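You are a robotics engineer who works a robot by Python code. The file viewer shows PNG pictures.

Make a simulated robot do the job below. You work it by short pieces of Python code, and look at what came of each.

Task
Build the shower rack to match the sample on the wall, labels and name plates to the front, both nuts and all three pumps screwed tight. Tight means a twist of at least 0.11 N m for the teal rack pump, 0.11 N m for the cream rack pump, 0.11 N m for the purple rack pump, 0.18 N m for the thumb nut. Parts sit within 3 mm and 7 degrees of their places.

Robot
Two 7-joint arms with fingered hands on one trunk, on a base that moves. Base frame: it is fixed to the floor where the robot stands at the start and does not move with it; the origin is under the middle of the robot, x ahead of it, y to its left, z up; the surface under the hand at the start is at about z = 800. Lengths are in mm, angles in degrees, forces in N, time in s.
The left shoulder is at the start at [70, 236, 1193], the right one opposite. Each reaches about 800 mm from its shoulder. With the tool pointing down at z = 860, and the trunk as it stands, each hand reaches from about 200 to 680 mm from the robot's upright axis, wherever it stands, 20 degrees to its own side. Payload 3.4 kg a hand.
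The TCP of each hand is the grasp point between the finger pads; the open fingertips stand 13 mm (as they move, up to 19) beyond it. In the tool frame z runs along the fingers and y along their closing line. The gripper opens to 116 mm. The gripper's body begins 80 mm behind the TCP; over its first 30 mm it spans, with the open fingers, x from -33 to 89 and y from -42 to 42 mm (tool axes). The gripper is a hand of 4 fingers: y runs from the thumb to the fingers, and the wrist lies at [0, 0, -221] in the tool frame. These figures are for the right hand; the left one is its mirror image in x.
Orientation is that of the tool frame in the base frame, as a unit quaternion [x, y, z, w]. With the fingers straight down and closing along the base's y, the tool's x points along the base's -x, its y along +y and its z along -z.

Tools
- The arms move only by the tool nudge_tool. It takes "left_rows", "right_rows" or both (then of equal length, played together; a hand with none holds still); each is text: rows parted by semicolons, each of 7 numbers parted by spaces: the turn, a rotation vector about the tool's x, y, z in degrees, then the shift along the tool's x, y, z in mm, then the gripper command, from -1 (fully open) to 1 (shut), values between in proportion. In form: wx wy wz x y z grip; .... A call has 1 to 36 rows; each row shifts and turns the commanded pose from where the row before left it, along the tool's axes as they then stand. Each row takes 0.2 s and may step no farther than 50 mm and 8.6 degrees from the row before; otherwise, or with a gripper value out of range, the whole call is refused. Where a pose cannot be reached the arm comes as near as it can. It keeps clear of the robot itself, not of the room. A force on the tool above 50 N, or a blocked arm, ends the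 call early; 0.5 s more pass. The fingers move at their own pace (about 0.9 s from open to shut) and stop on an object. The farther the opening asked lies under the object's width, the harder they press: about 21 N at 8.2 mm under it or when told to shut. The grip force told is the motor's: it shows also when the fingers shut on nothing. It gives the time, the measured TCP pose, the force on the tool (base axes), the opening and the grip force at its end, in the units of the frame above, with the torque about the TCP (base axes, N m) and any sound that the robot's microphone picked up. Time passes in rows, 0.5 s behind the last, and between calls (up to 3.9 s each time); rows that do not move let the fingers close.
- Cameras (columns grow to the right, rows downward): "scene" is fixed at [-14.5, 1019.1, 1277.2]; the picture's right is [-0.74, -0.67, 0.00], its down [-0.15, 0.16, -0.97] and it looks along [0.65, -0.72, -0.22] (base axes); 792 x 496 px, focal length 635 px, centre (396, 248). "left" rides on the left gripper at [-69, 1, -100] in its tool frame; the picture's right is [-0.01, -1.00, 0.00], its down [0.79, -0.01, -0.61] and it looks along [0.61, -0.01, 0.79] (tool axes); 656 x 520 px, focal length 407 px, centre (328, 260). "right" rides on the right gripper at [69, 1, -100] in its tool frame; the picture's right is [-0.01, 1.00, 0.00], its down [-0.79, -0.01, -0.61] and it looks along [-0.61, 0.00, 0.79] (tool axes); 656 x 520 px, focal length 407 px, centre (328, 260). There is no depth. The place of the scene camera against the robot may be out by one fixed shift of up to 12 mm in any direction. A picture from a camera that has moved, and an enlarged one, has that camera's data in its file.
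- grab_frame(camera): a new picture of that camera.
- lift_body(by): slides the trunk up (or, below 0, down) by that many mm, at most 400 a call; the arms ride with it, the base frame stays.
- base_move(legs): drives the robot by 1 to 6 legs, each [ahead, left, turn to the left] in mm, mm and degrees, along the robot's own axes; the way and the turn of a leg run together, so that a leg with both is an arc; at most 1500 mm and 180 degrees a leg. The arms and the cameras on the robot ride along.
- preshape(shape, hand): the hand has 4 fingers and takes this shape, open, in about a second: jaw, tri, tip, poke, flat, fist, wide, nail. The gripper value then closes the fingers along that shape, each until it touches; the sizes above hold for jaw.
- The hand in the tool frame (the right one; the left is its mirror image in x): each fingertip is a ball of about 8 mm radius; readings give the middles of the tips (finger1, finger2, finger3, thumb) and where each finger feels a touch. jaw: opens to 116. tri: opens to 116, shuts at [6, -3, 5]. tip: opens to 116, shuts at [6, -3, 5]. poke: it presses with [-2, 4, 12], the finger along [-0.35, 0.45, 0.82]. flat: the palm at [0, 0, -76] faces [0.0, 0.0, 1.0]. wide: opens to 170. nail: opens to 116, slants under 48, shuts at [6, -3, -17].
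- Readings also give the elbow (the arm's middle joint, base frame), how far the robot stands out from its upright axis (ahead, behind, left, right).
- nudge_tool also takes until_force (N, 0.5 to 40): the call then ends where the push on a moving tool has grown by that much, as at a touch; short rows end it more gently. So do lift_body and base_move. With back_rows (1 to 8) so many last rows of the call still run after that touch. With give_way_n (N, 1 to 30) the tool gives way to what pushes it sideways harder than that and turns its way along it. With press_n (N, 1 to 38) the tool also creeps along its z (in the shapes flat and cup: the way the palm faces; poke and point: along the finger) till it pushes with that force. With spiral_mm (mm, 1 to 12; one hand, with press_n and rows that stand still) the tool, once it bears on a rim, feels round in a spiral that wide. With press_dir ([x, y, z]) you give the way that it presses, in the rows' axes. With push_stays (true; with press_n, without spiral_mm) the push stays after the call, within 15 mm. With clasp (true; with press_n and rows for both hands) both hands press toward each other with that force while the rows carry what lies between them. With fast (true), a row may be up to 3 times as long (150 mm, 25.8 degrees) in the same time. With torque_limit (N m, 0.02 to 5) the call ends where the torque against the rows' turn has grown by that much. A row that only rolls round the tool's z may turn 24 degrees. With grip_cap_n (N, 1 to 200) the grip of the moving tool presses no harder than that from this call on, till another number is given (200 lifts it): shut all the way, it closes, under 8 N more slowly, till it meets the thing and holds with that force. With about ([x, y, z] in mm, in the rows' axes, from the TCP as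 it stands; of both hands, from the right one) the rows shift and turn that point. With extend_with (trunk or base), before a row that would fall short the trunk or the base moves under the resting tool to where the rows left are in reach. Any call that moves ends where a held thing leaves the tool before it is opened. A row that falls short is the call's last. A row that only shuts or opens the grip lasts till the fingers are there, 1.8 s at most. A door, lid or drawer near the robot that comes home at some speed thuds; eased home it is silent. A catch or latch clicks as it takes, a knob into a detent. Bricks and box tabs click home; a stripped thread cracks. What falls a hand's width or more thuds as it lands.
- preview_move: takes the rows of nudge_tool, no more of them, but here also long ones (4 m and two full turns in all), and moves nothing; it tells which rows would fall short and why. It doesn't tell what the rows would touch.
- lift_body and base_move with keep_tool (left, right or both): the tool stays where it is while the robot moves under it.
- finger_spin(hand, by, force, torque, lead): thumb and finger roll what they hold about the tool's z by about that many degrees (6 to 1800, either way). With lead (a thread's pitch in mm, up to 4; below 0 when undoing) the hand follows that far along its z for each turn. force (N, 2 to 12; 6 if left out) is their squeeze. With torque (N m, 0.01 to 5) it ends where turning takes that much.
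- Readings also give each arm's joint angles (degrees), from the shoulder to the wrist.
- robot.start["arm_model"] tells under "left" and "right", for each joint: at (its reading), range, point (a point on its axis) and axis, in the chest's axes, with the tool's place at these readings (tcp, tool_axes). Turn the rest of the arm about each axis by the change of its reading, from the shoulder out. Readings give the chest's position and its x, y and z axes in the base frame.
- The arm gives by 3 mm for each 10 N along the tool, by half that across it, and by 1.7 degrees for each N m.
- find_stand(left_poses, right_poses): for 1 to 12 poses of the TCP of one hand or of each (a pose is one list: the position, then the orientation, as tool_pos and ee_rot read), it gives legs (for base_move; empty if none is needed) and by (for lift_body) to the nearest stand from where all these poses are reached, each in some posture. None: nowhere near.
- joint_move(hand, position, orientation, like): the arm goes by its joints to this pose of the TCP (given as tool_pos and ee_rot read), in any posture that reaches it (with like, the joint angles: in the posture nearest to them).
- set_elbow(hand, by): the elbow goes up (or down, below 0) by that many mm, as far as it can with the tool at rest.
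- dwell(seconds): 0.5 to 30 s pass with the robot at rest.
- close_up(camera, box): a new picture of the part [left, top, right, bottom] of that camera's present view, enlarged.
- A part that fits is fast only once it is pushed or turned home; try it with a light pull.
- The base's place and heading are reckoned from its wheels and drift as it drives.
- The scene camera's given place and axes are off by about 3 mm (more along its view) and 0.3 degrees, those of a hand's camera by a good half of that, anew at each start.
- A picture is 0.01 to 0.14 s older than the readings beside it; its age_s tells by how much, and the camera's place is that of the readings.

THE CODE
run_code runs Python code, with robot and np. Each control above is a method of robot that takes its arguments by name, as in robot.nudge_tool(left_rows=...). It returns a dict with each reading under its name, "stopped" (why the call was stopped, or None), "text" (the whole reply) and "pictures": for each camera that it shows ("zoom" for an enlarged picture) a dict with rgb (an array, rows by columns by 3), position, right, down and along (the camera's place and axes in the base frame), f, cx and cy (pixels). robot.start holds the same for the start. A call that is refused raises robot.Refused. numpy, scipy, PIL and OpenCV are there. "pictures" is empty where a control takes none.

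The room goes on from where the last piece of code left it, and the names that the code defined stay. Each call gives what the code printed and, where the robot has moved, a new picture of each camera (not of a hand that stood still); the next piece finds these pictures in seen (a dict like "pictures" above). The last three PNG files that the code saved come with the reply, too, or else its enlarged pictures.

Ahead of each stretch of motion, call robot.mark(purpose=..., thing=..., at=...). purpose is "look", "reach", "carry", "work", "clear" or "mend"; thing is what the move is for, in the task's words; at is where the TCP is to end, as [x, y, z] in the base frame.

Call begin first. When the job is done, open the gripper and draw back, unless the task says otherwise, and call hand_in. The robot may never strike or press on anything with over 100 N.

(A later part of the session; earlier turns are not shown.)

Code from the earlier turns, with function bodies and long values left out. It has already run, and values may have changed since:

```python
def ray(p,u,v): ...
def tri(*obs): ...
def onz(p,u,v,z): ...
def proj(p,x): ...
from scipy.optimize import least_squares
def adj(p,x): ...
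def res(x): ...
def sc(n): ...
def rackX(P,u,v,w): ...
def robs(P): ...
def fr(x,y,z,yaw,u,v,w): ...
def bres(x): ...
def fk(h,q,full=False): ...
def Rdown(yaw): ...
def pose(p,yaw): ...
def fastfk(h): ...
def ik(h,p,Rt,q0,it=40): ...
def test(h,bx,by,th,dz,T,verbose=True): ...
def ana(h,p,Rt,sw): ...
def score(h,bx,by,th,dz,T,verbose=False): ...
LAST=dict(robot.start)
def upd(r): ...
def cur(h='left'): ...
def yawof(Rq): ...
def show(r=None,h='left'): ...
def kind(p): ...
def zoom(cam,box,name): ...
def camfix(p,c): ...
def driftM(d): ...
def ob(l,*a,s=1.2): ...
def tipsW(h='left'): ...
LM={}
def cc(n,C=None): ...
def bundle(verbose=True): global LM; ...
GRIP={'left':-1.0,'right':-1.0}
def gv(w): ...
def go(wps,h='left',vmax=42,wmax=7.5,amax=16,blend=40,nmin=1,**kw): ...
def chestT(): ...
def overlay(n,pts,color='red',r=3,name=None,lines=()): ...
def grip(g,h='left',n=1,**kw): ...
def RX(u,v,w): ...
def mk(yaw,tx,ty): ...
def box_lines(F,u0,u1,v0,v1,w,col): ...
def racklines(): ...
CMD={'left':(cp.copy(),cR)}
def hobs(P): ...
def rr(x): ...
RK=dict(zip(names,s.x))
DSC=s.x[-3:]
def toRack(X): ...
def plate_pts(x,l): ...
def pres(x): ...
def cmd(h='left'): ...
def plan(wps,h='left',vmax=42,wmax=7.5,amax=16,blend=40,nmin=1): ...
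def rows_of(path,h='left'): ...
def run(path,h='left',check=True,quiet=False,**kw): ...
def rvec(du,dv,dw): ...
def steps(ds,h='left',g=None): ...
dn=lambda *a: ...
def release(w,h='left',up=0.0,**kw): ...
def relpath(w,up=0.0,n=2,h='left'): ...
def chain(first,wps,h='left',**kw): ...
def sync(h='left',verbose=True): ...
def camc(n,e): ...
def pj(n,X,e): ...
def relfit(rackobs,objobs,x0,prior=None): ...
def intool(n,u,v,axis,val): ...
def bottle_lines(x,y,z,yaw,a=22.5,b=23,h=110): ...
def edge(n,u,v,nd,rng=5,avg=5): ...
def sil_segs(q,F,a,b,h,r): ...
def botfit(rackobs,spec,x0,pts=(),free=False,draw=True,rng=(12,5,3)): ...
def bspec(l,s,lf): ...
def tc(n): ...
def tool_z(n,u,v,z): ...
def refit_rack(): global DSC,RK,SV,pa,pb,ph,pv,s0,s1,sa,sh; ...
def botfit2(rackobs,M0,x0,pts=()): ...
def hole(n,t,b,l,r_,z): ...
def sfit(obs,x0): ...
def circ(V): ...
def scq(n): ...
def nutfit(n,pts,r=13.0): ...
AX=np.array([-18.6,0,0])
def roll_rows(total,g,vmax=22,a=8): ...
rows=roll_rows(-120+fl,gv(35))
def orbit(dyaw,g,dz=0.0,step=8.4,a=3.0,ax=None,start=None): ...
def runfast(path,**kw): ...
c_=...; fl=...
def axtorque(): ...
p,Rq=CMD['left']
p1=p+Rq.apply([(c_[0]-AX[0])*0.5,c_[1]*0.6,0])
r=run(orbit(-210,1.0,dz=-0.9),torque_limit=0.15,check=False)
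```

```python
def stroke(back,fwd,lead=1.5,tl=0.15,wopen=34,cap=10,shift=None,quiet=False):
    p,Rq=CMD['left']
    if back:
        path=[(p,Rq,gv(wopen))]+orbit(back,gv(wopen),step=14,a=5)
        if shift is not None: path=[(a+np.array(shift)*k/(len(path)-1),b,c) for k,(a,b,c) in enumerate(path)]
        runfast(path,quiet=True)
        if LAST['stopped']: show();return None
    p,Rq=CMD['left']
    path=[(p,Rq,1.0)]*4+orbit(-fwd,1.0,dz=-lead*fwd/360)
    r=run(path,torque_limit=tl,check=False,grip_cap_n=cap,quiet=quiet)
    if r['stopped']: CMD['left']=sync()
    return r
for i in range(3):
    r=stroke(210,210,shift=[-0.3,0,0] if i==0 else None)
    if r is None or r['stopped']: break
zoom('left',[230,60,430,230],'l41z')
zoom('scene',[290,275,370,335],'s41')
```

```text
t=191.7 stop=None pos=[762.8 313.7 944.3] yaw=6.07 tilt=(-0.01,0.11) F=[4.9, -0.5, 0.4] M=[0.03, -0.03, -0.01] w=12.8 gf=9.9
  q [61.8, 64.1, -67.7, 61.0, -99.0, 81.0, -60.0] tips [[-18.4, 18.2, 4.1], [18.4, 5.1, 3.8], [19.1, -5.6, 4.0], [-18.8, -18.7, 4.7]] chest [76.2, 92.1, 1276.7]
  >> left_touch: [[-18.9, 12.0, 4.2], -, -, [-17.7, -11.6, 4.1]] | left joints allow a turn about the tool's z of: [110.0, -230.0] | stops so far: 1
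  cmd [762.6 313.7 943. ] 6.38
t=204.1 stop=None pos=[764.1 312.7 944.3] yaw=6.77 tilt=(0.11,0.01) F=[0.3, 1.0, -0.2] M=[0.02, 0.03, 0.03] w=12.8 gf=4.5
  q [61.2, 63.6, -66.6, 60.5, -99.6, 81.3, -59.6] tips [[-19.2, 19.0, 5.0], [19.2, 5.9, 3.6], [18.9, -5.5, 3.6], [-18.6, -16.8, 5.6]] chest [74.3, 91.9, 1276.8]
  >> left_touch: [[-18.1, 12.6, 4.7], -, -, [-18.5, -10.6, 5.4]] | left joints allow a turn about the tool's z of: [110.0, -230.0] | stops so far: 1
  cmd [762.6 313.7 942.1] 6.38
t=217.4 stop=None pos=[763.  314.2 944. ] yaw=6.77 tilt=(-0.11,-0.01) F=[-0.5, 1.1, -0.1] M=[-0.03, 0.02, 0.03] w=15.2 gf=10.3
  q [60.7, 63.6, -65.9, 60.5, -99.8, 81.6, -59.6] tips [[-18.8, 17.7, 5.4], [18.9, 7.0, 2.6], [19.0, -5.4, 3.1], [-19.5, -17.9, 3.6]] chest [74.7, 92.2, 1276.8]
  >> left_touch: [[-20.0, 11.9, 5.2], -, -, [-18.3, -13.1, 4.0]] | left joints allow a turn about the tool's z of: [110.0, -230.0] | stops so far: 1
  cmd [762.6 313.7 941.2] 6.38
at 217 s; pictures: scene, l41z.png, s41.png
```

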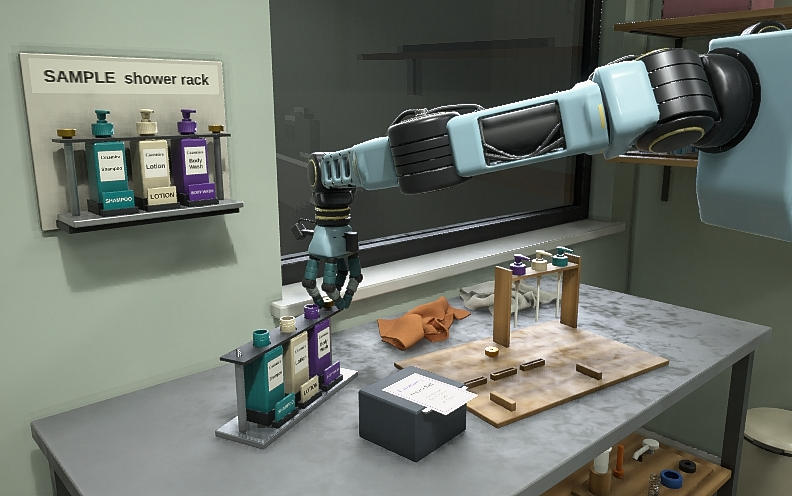

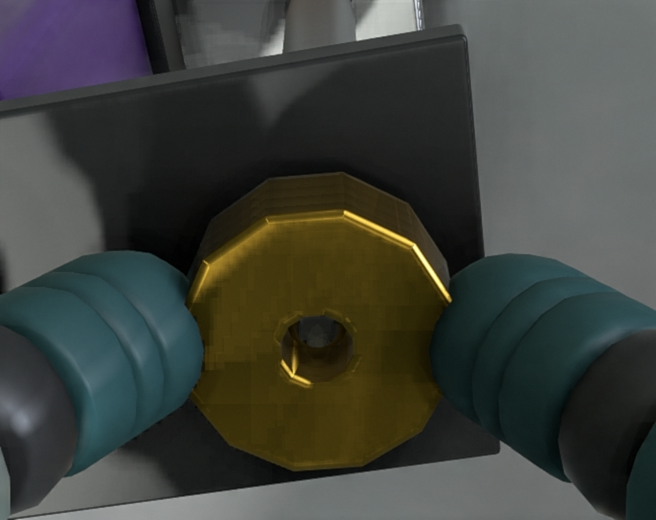

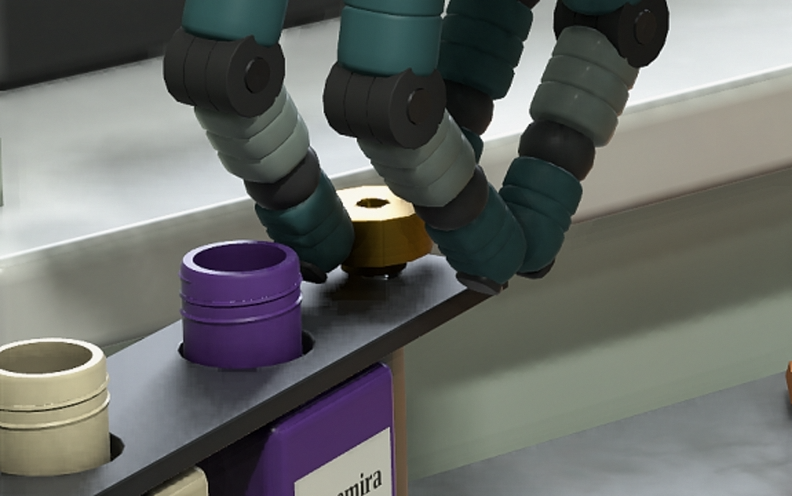

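```python
s_=sync()
for n,uv in [('s37',(372,192)),('s38',(371,191.5)),('s40',(372,195.5)),('s41',(373,203))]:
    o,d=ray(scq(n),*uv);A=RX(120,0,0);t=((A-o)[:2]@d[:2])/(d[:2]@d[:2]);print(n,toRack(o+d*t))
print(nutfit('l41z',[(204,261),(265,217),(344,211),(414,243),(451,302),(414,436),(362,467),(294,470),(229,445)],12.75))
print(nutfit('l40z',[(189,293),(241,238),(317,218),(393,240),(444,296),(428,435),(378,471),(311,483),(246,470)],12.75))
zoom('scene',[310,290,346,320],'s41b')
```

```text
sync [762.9 313.2 944.5] 6.68 [0.06, 0.15] was [762.6 313.7 941.2] 6.38 meas [763.  314.2 944. ] 20
s37 [120.   -0.  134.4]
s38 [119.9   0.2 134.6]
s40 [120.    0.  133.7]
s41 [120.1  -0.1 132. ]
(array([-19.1,  -0.4,   1.2]), np.float64(-4.95281277458912))
(array([-18.7,  -0.3,  -0.4]), np.float64(-13.922935761678872))
at 217 s; pictures: scene, s41b.png
```

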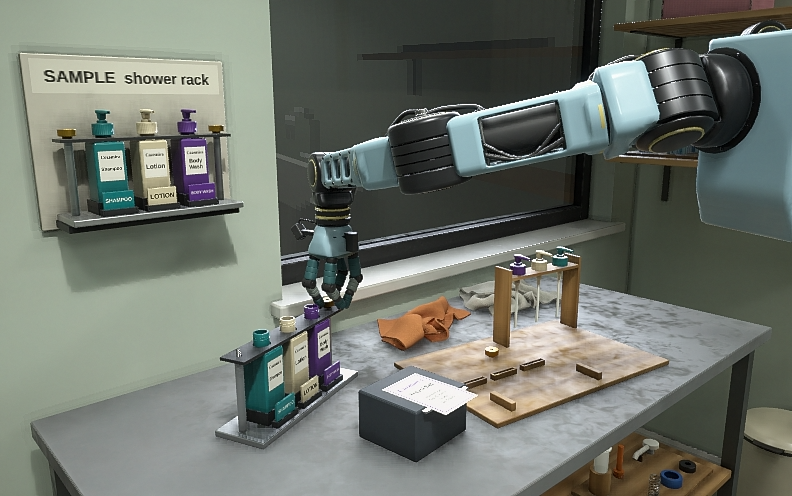

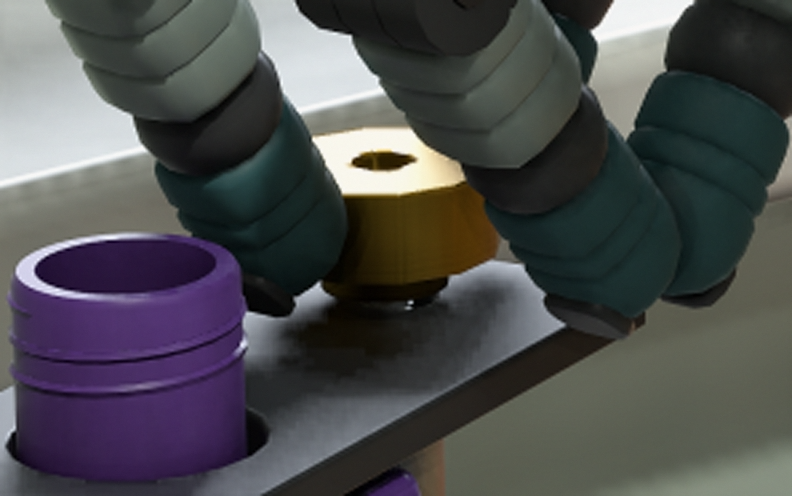

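```python
def orbit_abs(A,z,dyaw,g,dz=0,step=8.4,a=3.0,ax=None,settle=0.4):
    """turn about the upright axis through A; the present offset from axis and height fades out over the first part"""
    ax=AX if ax is None else ax;p,Rq=CMD['left'];y0=yawof(Rq);n=1
    while True:
        k=np.arange(n);v=np.minimum(step,np.minimum((k+1)*a,(n-k)*a))
        if v.sum()>=abs(dyaw):break
        n+=1
    off=p+Rq.apply(ax)-np.array([A[0],A[1],z]);out=[]
    for s in np.cumsum(v)/v.sum():
        R2=Rdown(y0+dyaw*s);out.append((np.array([A[0],A[1],z+dz*s])+off*max(0,1-s/settle)-R2.apply(ax),R2,g))
    return out
def nutstroke(A,z,ystart,fwd,tl=0.15,cap=10,wopen=34,lead=1.0,step=8.4,wait=4):
    CMD['left']=sync(verbose=False);p,Rq=CMD['left'];back=(ystart-yawof(Rq))%360
    runfast([(p,Rq,gv(wopen))]+orbit_abs(A,z,back,gv(wopen),step=14,a=5),quiet=True)
    if LAST['stopped']: show();return None
    p,Rq=CMD['left']
    r=run([(p,Rq,1.0)]*wait+orbit_abs(A,z,-fwd,1.0,dz=-lead*fwd/360,step=step),torque_limit=tl,check=False,grip_cap_n=cap,quiet=True)
    p,Rq=cur();print(f"t={LAST['t']} z={p[2]} yaw={yawof(Rq):.1f} F={LAST['left_force']} M={LAST['left_moment']} gf={LAST['left_finger_force']} touch={LAST.get('left_touch')} stop={r['stopped']}")
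    return r
def nutw(n,uv,u0):
    o,d=ray(scq(n),*uv);A=RX(u0,0,0);t=((A-o)[:2]@d[:2])/(d[:2]@d[:2]);return toRack(o+d*t)
AR=np.array([781.5,315.5]);z=942.6
for i in range(4):
    r=nutstroke(AR,z,216.5,210,wait=5);z-=0.58
    if r is None or r['stopped']: break
zoom('left',[230,60,430,230],'l42z')
zoom('scene',[290,275,370,335],'s42')
```

```text
t=230.5 z=942.7 yaw=6.7 F=[-0.5, 0.4, -0.3] M=[0.01, 0.01, 0.0] gf=9.9 touch=[[-19.6, 11.7, 4.0], None, None, [-19.2, -11.1, 3.9]] stop=None
t=243.9 z=941.9 yaw=6.9 F=[0.6, 1.9, -1.2] M=[-0.01, 0.05, 0.02] gf=10.0 touch=[[-20.1, 12.8, 3.6], None, None, [-17.6, -11.4, 3.5]] stop=None
t=256.7 z=941.7 yaw=6.5 F=[-3.5, 2.8, 0.3] M=[0.01, 0.02, 0.05] gf=10.1 touch=[[-18.0, 12.4, 3.8], None, None, [-18.6, -11.7, 4.2]] stop=None
t=266.7 z=940.4 yaw=122.9 F=[0.9, 0.0, -0.4] M=[-0.02, 0.01, 0.12] gf=9.9 touch=[[-20.5, 13.2, 4.0], None, None, [-17.5, -13.1, 3.6]] stop=stopped in row 18 (left hand): the torque grew by the amount asked; the commanded pose is now the measured one
at 267 s; pictures: scene, left, l42z.png, s42.png
```

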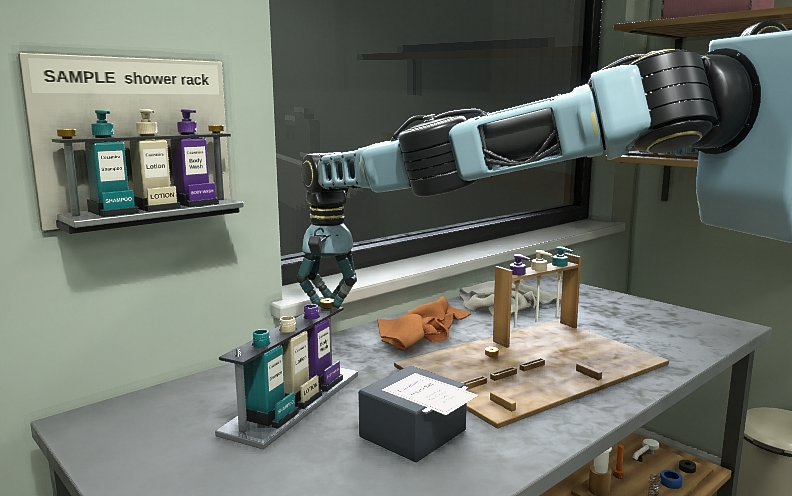

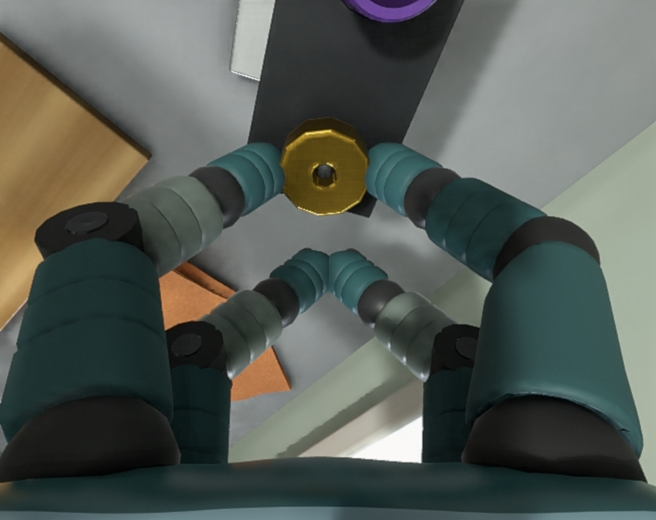

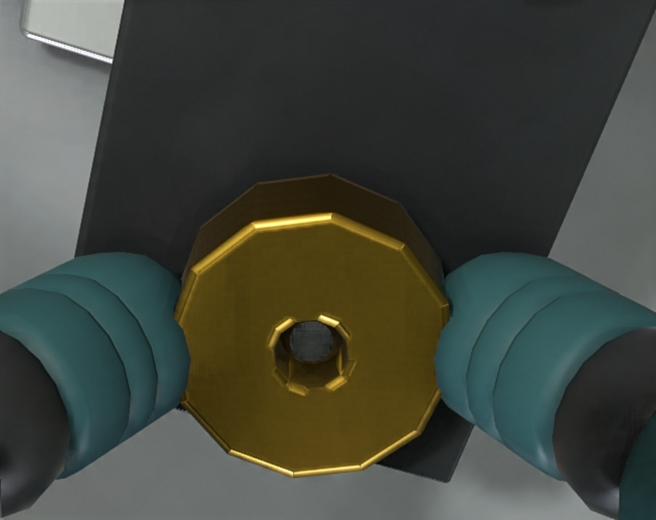

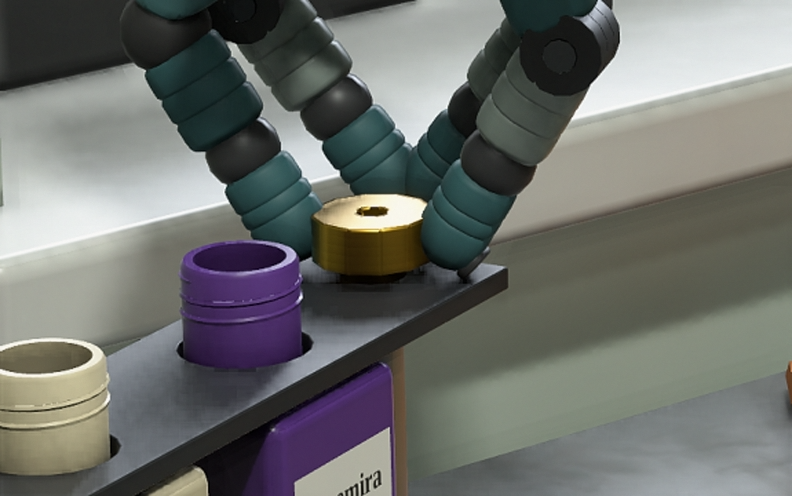

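```python
for i in range(3):
    r=robot.grab_frame(camera='left');print({k:v for k,v in r.items() if k not in('pictures','text')}, r['text'][:200])
r=robot.preview_move(left_rows='0 0 0 0 0 0 1');print(r.keys())
print(nutw('s42',(373,211),120))
```

```text
{'stopped': None, 'taken': ''} taken
{'stopped': None, 'taken': ''} taken
{'stopped': None, 'taken': ''} taken
dict_keys(['stopped', 'text', 'every row is in reach', 'left fingertips at the last pose, as now bent (base frame)', 'pictures'])
[120.1  -0.1 130.2]
at 267 s; pictures: scene
```

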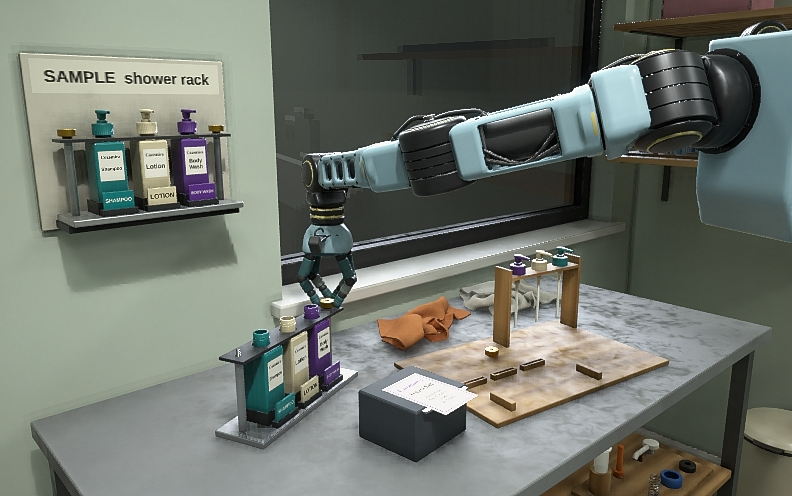

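```python
def rd(tag=''):
    p,Rq=cur();F=np.array(LAST['left_mean force'] if 'left_mean force' in LAST['text'] else LAST['left_force']);M=np.array(LAST['left_moment']);tq=(M-np.cross(Rq.apply(AX)/1000,F))[2]
    print(f"{tag} t={LAST['t']} z={p[2]} yaw={yawof(Rq):.1f} F={F} Mz={M[2]} axis torque={tq:.3f} gf={LAST['left_finger_force']} tips={LAST['left_fingertips']} stop={LAST['stopped']}")
    ex=[l for l in LAST['text'].split('\n') if 'sound' in l or 'heard' in l or 'crack' in l or 'click' in l]
    if ex: print(ex)
    return tq
def tighten(deg,tl,cap,step=2.0,wait=0):
    CMD['left']=sync(verbose=False);p,Rq=CMD['left']
    path=[(p,Rq,1.0)]*wait+orbit(-deg,1.0,step=step,a=step);path+=[path[-1]]*2
    run(path,torque_limit=tl,check=False,grip_cap_n=cap,quiet=True);return rd()
tq=tighten(8,0.14,20,wait=2)
zoom('left',[230,60,430,230],'l43z')
```

```text
t=270.0 z=940.9 yaw=115.2 F=[ 1.9 -0.8  0.1] Mz=0.06 axis torque=0.085 gf=19.9 tips=[[-18.9, 17.2, 4.3], [18.9, 2.9, 4.3], [18.9, -5.8, 4.2], [-19.3, -16.1, 3.9]] stop=None
at 270 s; pictures: scene, left, l43z.png
```

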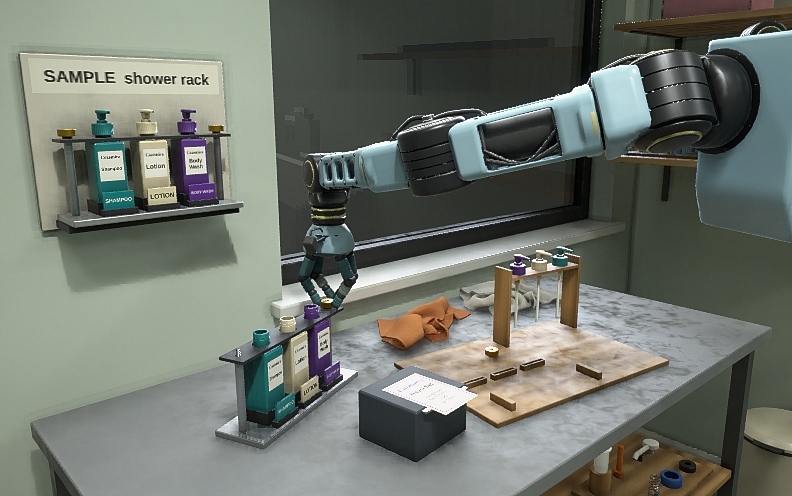

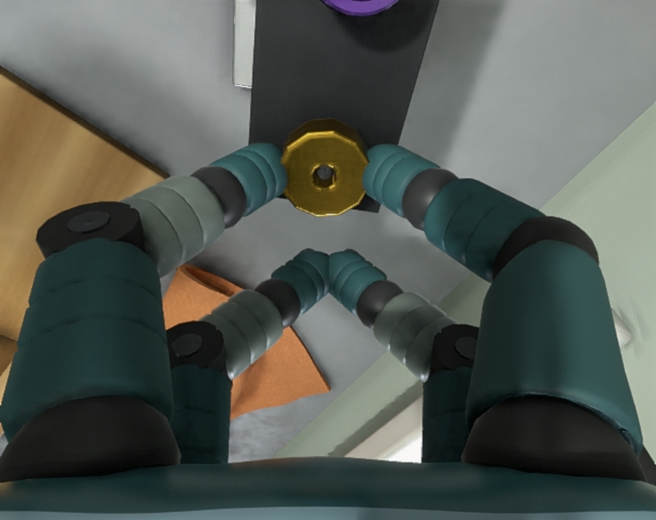

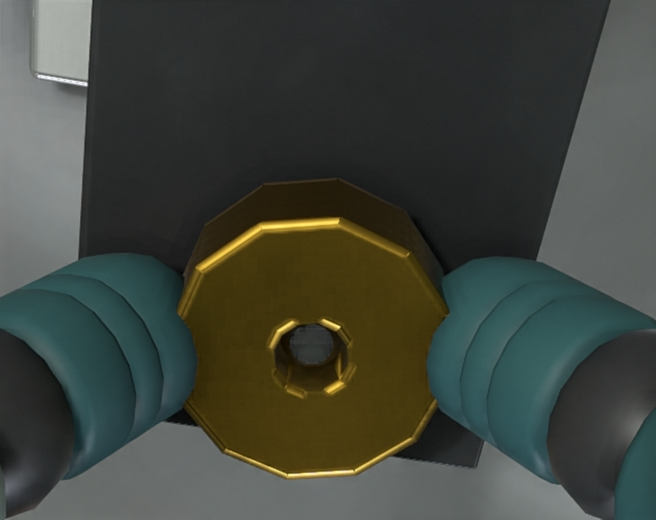

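```python
tq=tighten(24,0.17,20,step=2.5)
zoom('left',[230,60,430,230],'l44z')
```

```text
t=274.7 z=940.4 yaw=91.2 F=[ 1.8 -0.7 -0.4] Mz=0.23 axis torque=0.263 gf=19.9 tips=[[-18.9, 17.2, 4.3], [18.9, 2.9, 4.3], [18.9, -5.8, 4.2], [-19.1, -17.6, 3.8]] stop=None
at 275 s; pictures: scene, left, l44z.png
```

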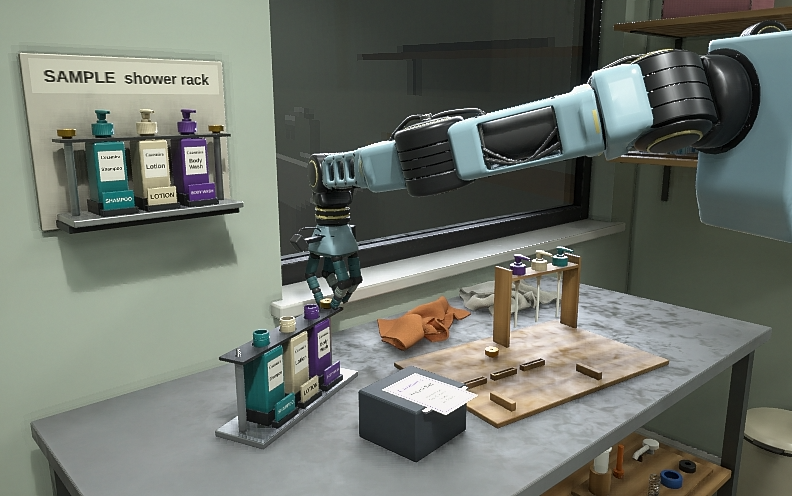

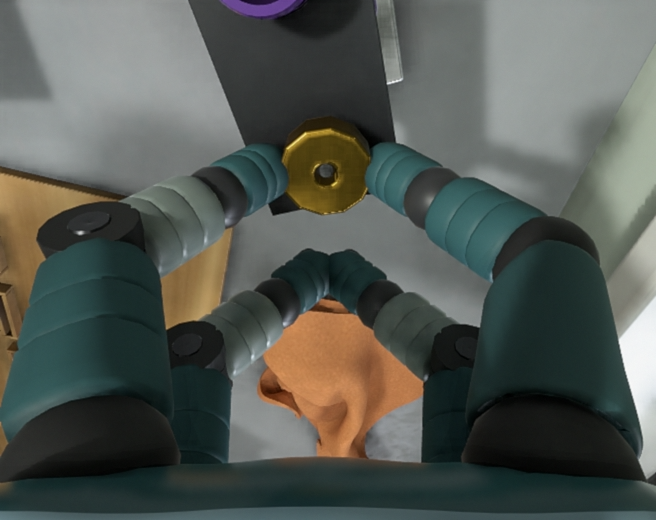

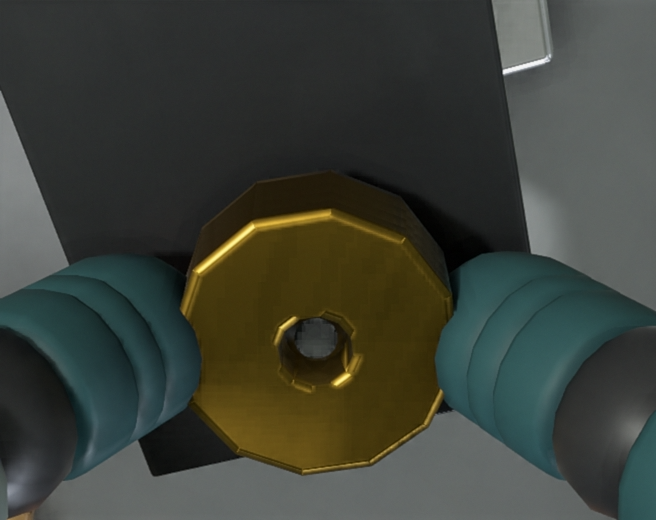

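```python
def hold(n=3):
    T_=[]
    for i in range(n): upd(robot.dwell(seconds=0.5));T_.append(rd())
    print('mean',np.mean(T_));return np.mean(T_)
hold(3)
```

```text
t=275.2 z=940.4 yaw=91.2 F=[ 1.4 -0.5  0. ] Mz=0.2 axis torque=0.227 gf=19.8 tips=[[-18.9, 17.2, 4.3], [18.9, 2.9, 4.3], [18.9, -5.8, 4.2], [-19.1, -17.6, 3.8]] stop=None
 t=275.7 z=940.4 yaw=91.2 F=[ 1.6 -0.8  0. ] Mz=0.21 axis torque=0.239 gf=20.2 tips=[[-18.9, 17.2, 4.3], [18.9, 2.9, 4.3], [18.9, -5.8, 4.2], [-19.1, -17.6, 3.8]] stop=None
 t=276.2 z=940.4 yaw=91.2 F=[ 1.7 -0.3  0.1] Mz=0.2 axis torque=0.232 gf=19.8 tips=[[-18.9, 17.2, 4.3], [18.9, 2.9, 4.3], [18.9, -5.8, 4.2], [-19.1, -17.6, 3.8]] stop=None
mean 0.23243844717930276
at 276 s; pictures: scene
```

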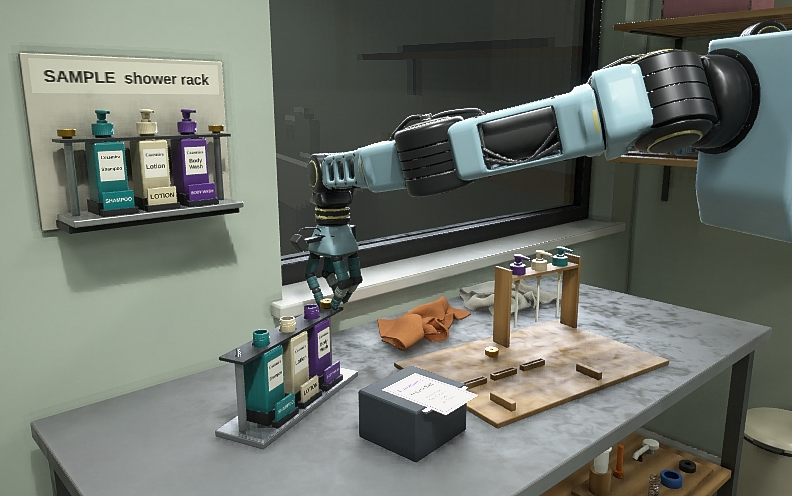

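```python
tq=tighten(5,0.1,20,step=2.5)
CMD['left']=sync();p,Rq=CMD['left']
robot.mark(purpose='clear',thing='thumb nut',at=[p[0],p[1],985])
run(relpath(35,up=0.5),check=False,quiet=True)
AX=np.array([19.0,0,0]);nA=LM['nutA'];t=nA-Rdown(80).apply(AX)
robot.mark(purpose='reach',thing='second thumb nut',at=[t[0],t[1],824])
go([([p[0],p[1],985],None),([t[0]+5,t[1]+30,975],80),([t[0],t[1],918],None)],blend=30)
r=upd(robot.lift_body(by=-70));CMD['left']=sync();show(r)
zoom('left',[240,130,420,290],'l45z')
zoom('scene',[290,275,370,335],'s45')
```

```text
t=277.7 z=940.4 yaw=85.7 F=[-1.7 -5.2  0.1] Mz=0.11 axis torque=0.086 gf=20.1 tips=[[-18.9, 17.2, 4.3], [18.9, 2.9, 4.3], [18.9, -5.8, 4.2], [-17.3, -17.1, 3.4]] stop=None
sync [780.4 297.3 940.9] 85.93 [0.07, 0.11] was [780.6 297.  940.7] 85.85 meas [779.9 293.6 940.4] 20
t=282.8 stop=None pos=[605.5  82.8 918.7] yaw=79.70 tilt=(0.01,0.16) F=[-1.0, 0.3, -0.5] M=[-0.02, 0.02, 0.02] w=35.0 gf=0.1
  q [56.1, 51.8, -70.5, 97.8, -111.3, 84.9, 61.9] tips [[-18.8, 26.2, 4.2], [19.5, 24.9, 4.1], [19.5, -26.1, 4.9], [-18.6, -26.9, 5.3]] chest [74.4, 90.8, 1275.3]
  >> left joints allow a turn about the tool's z of: [230.0, -110.0] | stops so far: 1
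  cmd [604.3  85.  918. ] 80.0
sync [604.8  83.6 847.7] 79.82 [0.17, 0.12] was [604.3  85.  918. ] 80.0 meas [605.3  83.2 847.9] 24
t=284.1 stop=None pos=[605.3  83.2 847.9] yaw=79.70 tilt=(0.01,0.16) F=[0.6, 0.8, 0.2] M=[0.02, 0.02, -0.02] w=35.0 gf=0.1
  q [57.2, 52.1, -72.0, 98.0, -110.8, 84.2, 62.2] tips [[-18.8, 26.2, 4.2], [19.5, 24.9, 4.1], [19.5, -26.1, 4.9], [-18.6, -26.9, 5.3]] chest [74.5, 91.9, 1206.6]
  >> stops so far: 1
at 284 s; pictures: scene, right, left, l45z.png, s45.png
```

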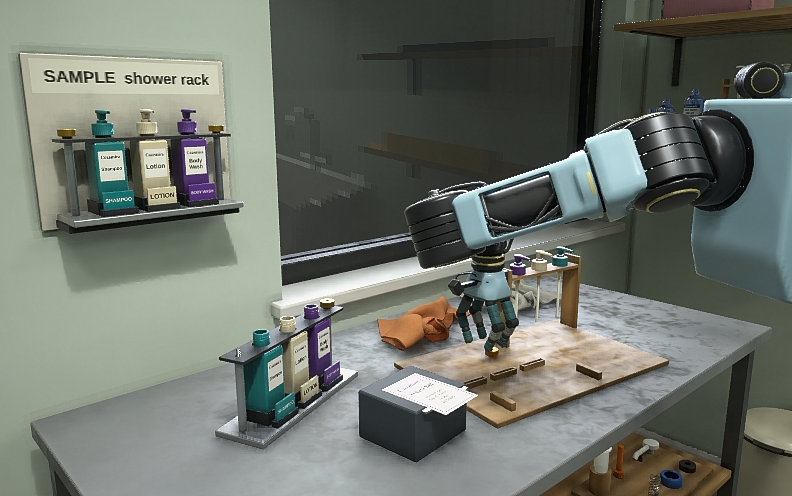

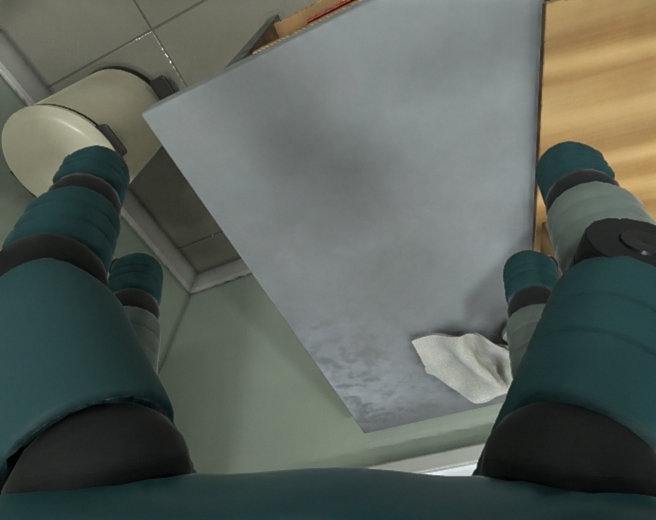

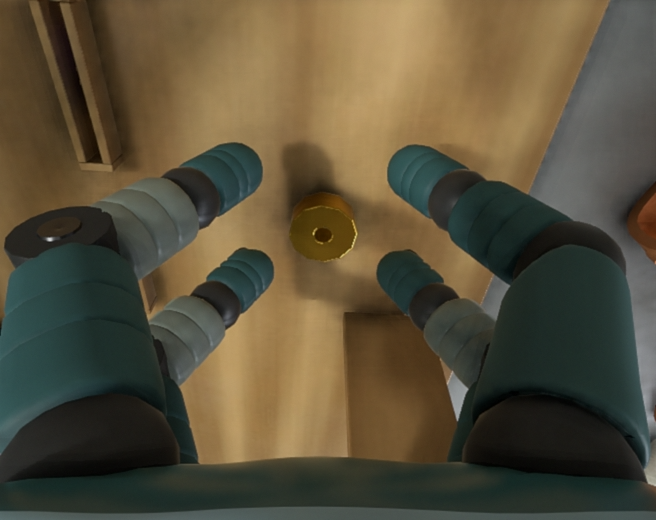

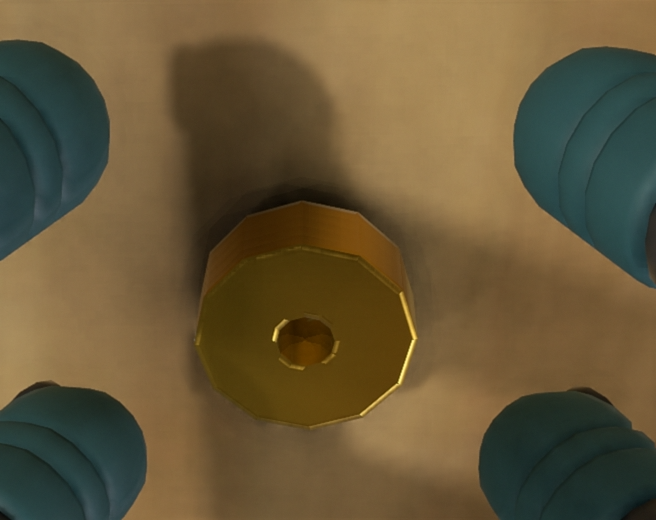

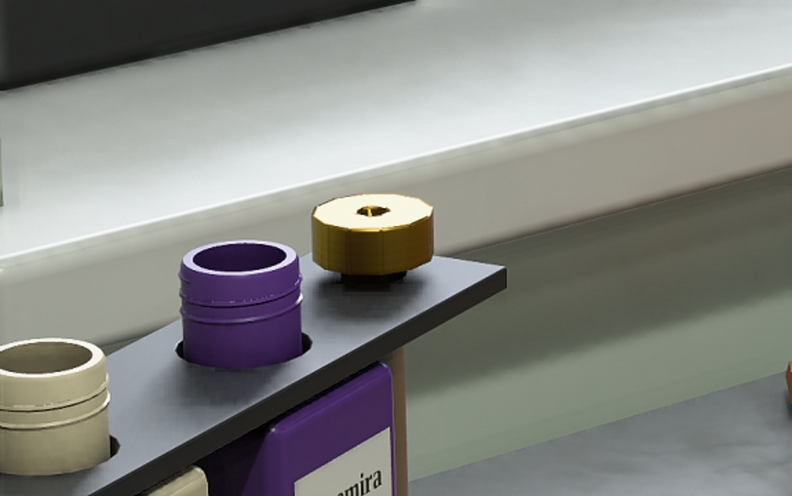

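```python
c_,fl=nutfit('l45z',[(302,247),(357,257),(401,292),(416,338),(402,384),(363,416),(310,428),(255,418),(213,386),(196,341),(207,295),(245,260)],12.75);print(c_,fl)
p,Rq=cur();cz=tool_z('l45z',306,341,p[2]-822.4);print(cz)
pc,Rc=CMD['left'];dy=-fl if fl<0 else 30-fl
A=pc+Rc.apply([cz[0],cz[1],0]);R2=Rdown(yawof(Rc)+dy);t=A-R2.apply(AX)
go([([t[0],t[1],838],R2),([t[0],t[1],825.5],None)],blend=5,vmax=25)
zoom('left',[230,190,430,350],'l46z')
zoom('scene',[450,300,550,375],'s46')
```

```text
[ -80.9   -0.9 -101.6] -12.532306177463
[17.2  0.5 25.5]
t=285.5 stop=None pos=[601.3  85.3 826.3] yaw=92.27 tilt=(-0.32,-0.01) F=[0.2, 0.6, 0.7] M=[-0.03, 0.05, 0.04] w=35.0 gf=0.1
  q [54.2, 51.5, -71.9, 96.7, -112.5, 82.0, 74.0] tips [[-18.8, 26.2, 4.2], [19.5, 24.9, 4.1], [19.5, -26.1, 4.9], [-18.6, -26.9, 5.3]] chest [74.2, 91.9, 1206.7]
  >> left joints allow a turn about the tool's z of: [250.0, -100.0] | stops so far: 1
  cmd [600.5  85.7 825.5] 92.35
at 285 s; pictures: scene, left, l46z.png, s46.png
```

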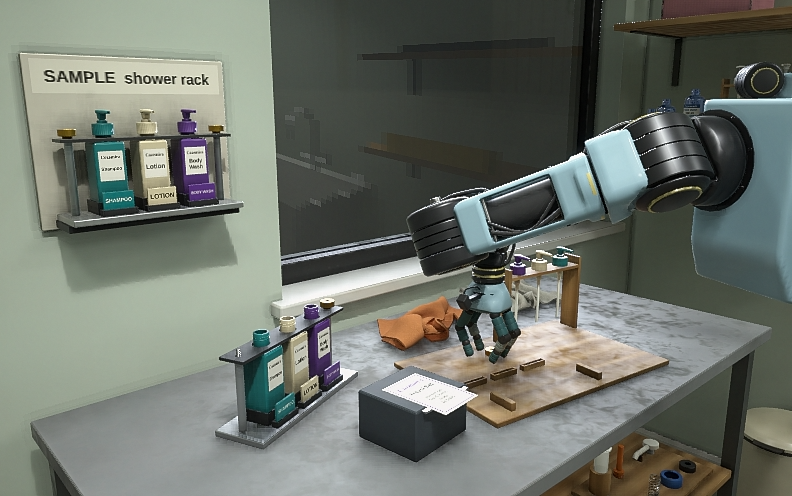

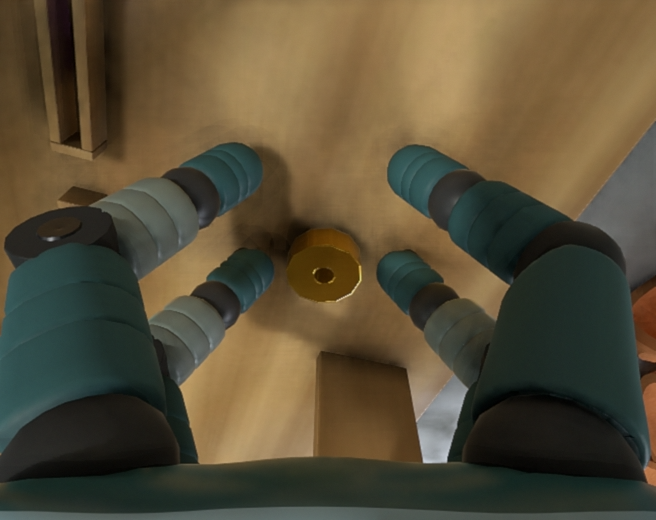

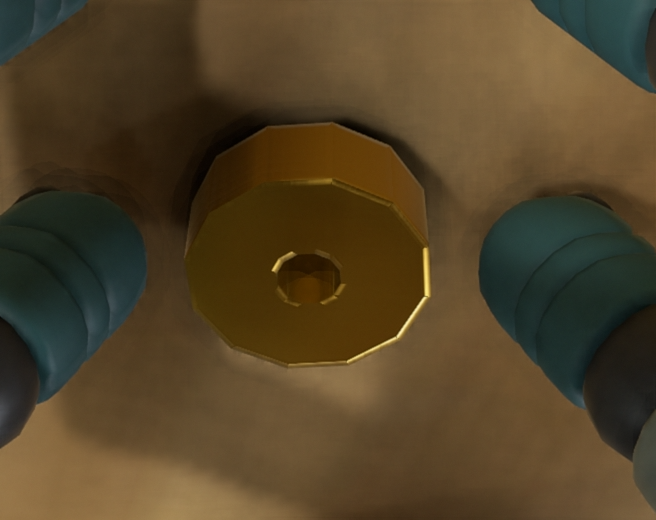

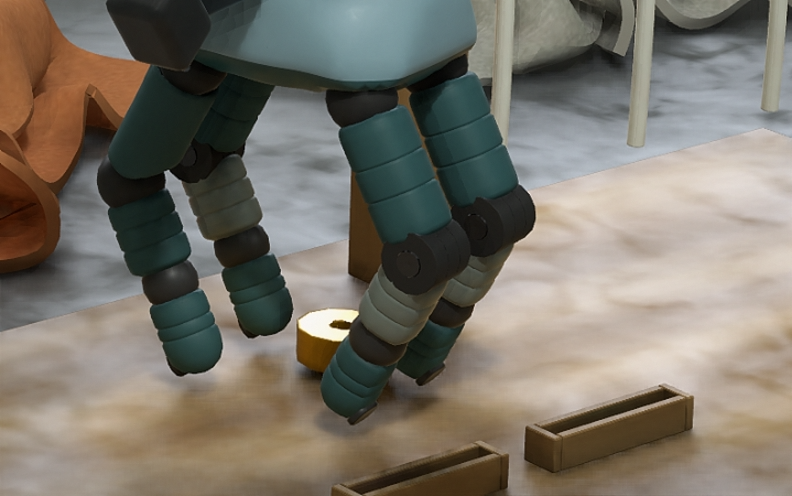

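```python
def nutfit(n,pts,r=12.75):
    def f(x): return np.array([np.linalg.norm(tool_z(n,u,v,x[2])[:2]-x[:2])-r for u,v in pts])
    s=least_squares(f,[*tool_z(n,*np.mean(pts,0),2)]);V=np.array([tool_z(n,u,v,s.x[2])[:2] for u,v in pts])-s.x[:2]
    va=np.degrees(np.angle(np.exp(12j*np.arctan2(V[:,1],V[:,0])).mean()))/12
    return s.x,(va+15-90+15)%30-15
c_,fl=nutfit('l46z',[(266,181),(331,178),(390,202),(428,246),(430,296),(400,339),(348,363),(288,366),(232,347),(194,307),(185,259),(210,211)]);print(c_,fl)
p,Rq=cur();cz=tool_z('l46z',309,278,p[2]-822.4);print(cz)
pc,Rc=CMD['left'];R2=Rdown(yawof(Rc)-fl*0.8);p1=pc+Rc.apply([AX[0]+((cz[0]+c_[0])/2-AX[0])*0.7,cz[1]*0.7,2.7])-R2.apply(AX)
run([(p1,R2,gv(32))]*2+[(p1,R2,1.0)]*4,grip_cap_n=10)
zoom('left',[230,190,430,350],'l47z')
```

```text
[18.4  0.1  3.1] -4.598215114439341
[19.1  0.   3.9]
t=288.3 stop=None pos=[598.9  85.2 823.1] yaw=96.16 tilt=(-0.49,-0.03) F=[0.4, 0.4, -0.9] M=[-0.01, 0.04, -0.01] w=3.4 gf=9.4
  q [53.6, 51.4, -71.6, 96.7, -112.9, 81.8, 77.9] tips [[-19.2, 7.7, 4.6], [19.2, 16.6, 3.7], [19.0, -17.6, 4.8], [-18.1, -2.6, 4.8]] chest [74.2, 92.0, 1206.7]
  >> left_mean force: [-0.07, 0.01, -0.03] | left_touch: [-, [17.9, 12.0, 3.6], [19.4, -13.6, 3.8], -] | right_mean force: [-0.01, -0.16, -0.03] | left joints allow a turn about the tool's z of: [250.0, -100.0] | stops so far: 1
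  cmd [599.2  85.8 822.8] 96.03
at 288 s; pictures: scene, left, l47z.png
```

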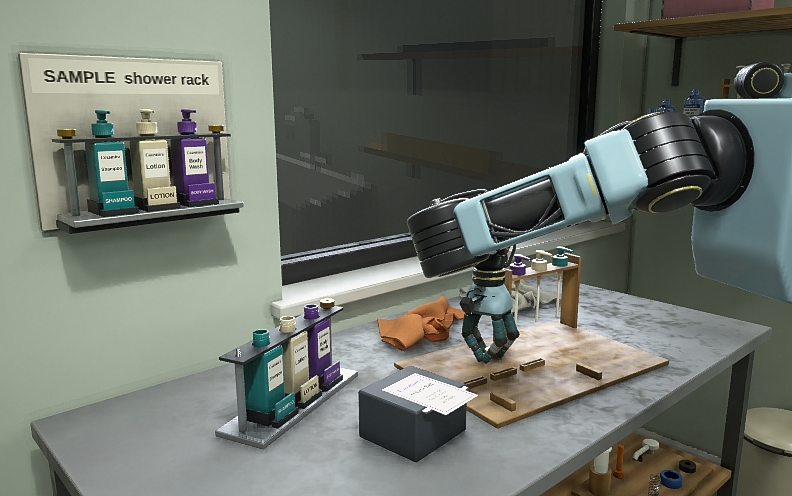

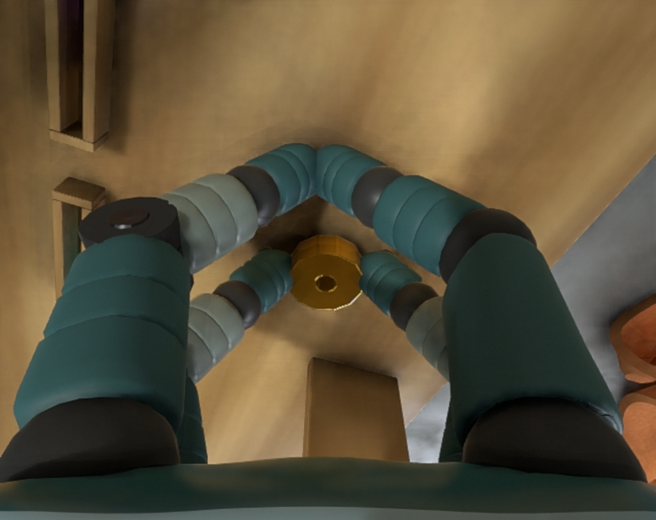

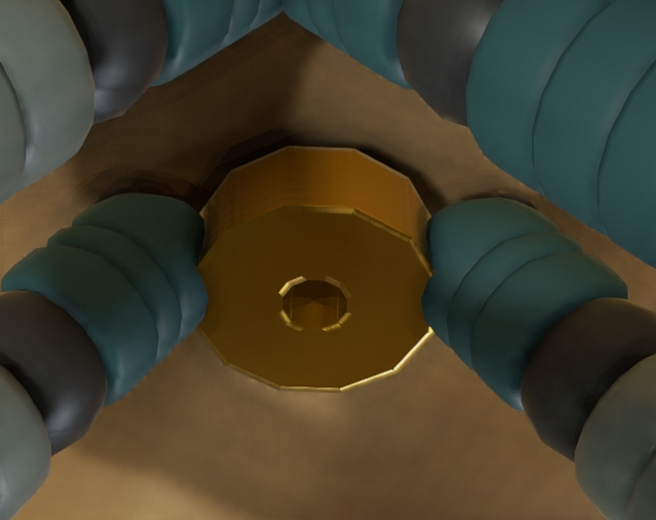

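```python
c_,fl=nutfit('l47z',[(287,206),(353,209),(411,238),(434,329),(398,370),(340,390),(278,388),(225,364)]);print(c_,fl)
NUT=np.array([19.2,-0.5,0]);stL=RX(-120,0,RK['Hs']);R2=Rdown(214);t=stL-R2.apply(NUT)+[-0.6,-0.6,0]
robot.mark(purpose='carry',thing='second thumb nut',at=[t[0],t[1],945])
p,Rq=CMD['left']
go([(p+[0,4,45],None),([p[0]+10,p[1]+70,975],104),([t[0]-40,t[1]-60,990],195),([t[0],t[1],990],214),([t[0],t[1],976],None)],blend=40,vmax=36)
zoom('left',[250,180,410,320],'l48z')
zoom('scene',[205,295,315,378],'s48')
```

```text
[20.5 -0.7  1.4] 2.0454846445920793
t=293.9 stop=None pos=[698.2 535.1 974.7] yaw=-146.03 tilt=(-0.30,-0.21) F=[-0.4, 0.0, 0.1] M=[0.01, -0.02, -0.01] w=3.4 gf=10.2
  q [56.1, 92.3, -60.2, 61.7, -86.8, 87.2, 122.3] tips [[-19.2, 7.7, 4.6], [19.2, 16.6, 3.7], [19.0, -17.6, 4.8], [-18.1, -2.6, 4.8]] chest [74.3, 91.9, 1206.5]
  >> left_touch: [-, [18.1, 10.6, 4.1], [18.9, -12.2, 4.1], -] | left joints allow a turn about the tool's z of: [290.0, -50.0] | stops so far: 1
  cmd [697.8 534.8 976. ] -146.0
at 294 s; pictures: scene, left, l48z.png, s48.png
```

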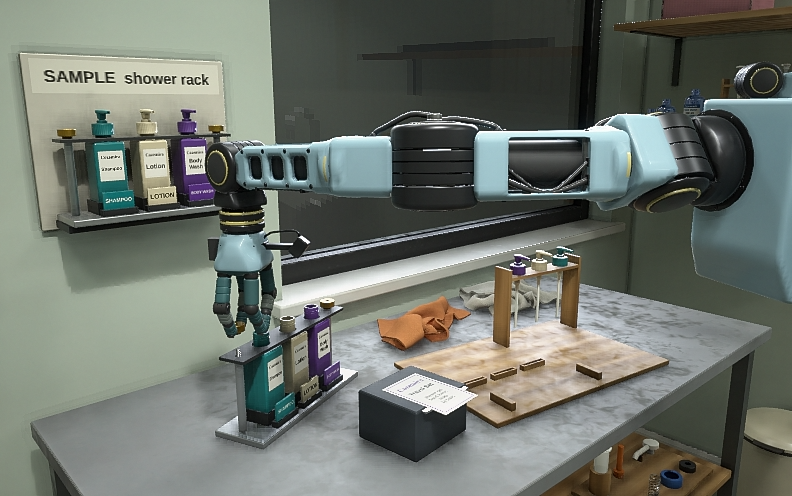

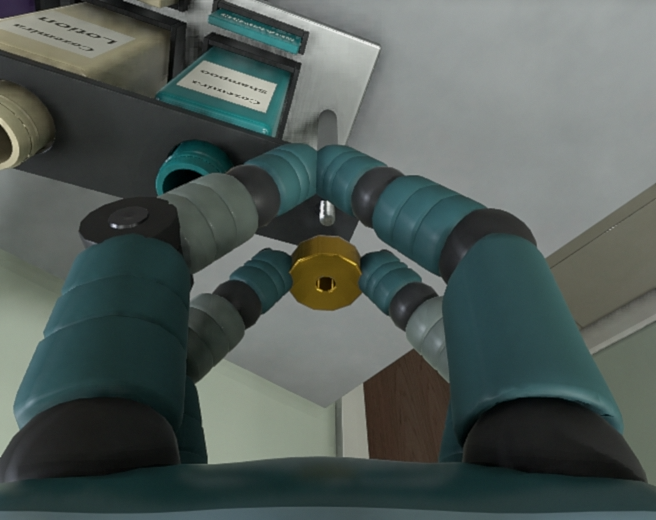

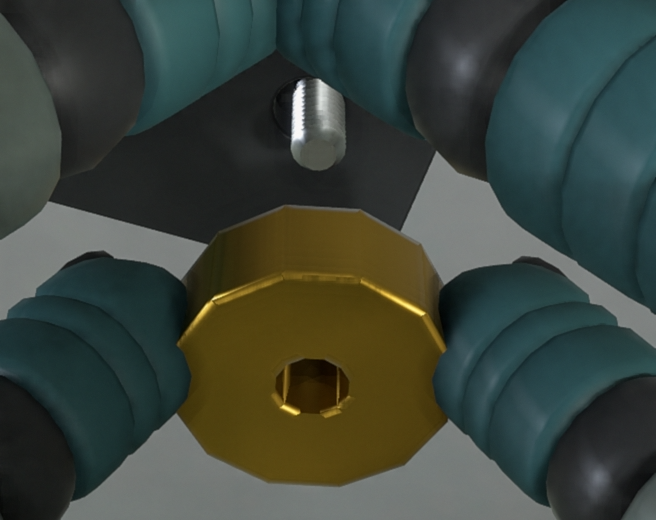

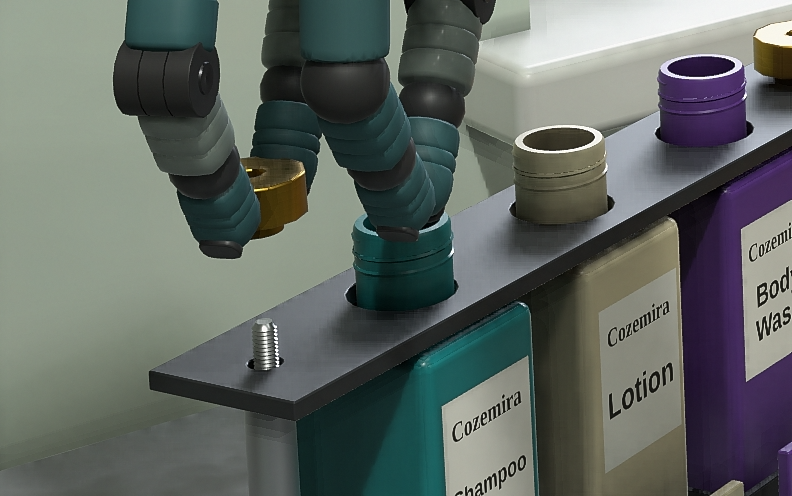

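```python
print('stud predicted',pj('s48',RX(-120,0,RK['Hs']),None))
N,e=tri((cc('l48z'),312,387),(scq('s48'),251,172));print('nut',e,toRack(N))
S_,e=tri((cc('l48z'),318.5,156),(scq('s48'),264,322));print('stud top',e,toRack(S_))
p,Rq=cur();print('nut in tool',Rq.inv().apply(N-p),'stud in tool',Rq.inv().apply(S_-p))
c_,fl=nutfit('l48z',[(283,272),(361,276),(425,312),(214,297),(178,345),(207,456),(266,482),(340,486),(405,465)]);print(c_,fl)
print(tool_z('l48z',318.5,156,p[2]-RK['z']-RK['Hs']))
zoom('scene',[205,350,365,450],'s48b');overlay('s48b',[RX(u,v,0)+DSC for u,v in [(-RK['bl'],RK['bv0']),(-RK['bl'],RK['bv1']),(RK['bl'],RK['bv1'])]])
```

```text
stud predicted [263.8 321.5]
nut [0.0, 0.0] [-119.8    1.3  164.4]
stud top [0.1, 0.1] [-119.9    0.1  127.1]
nut in tool [20.6 -0.   0.1] stud in tool [19.8 -0.5 37.4]
[19.3 -0.6 -0.2] 3.9037914036529457
[19.  -1.1 37.4]
at 294 s; pictures: s48b.png
```

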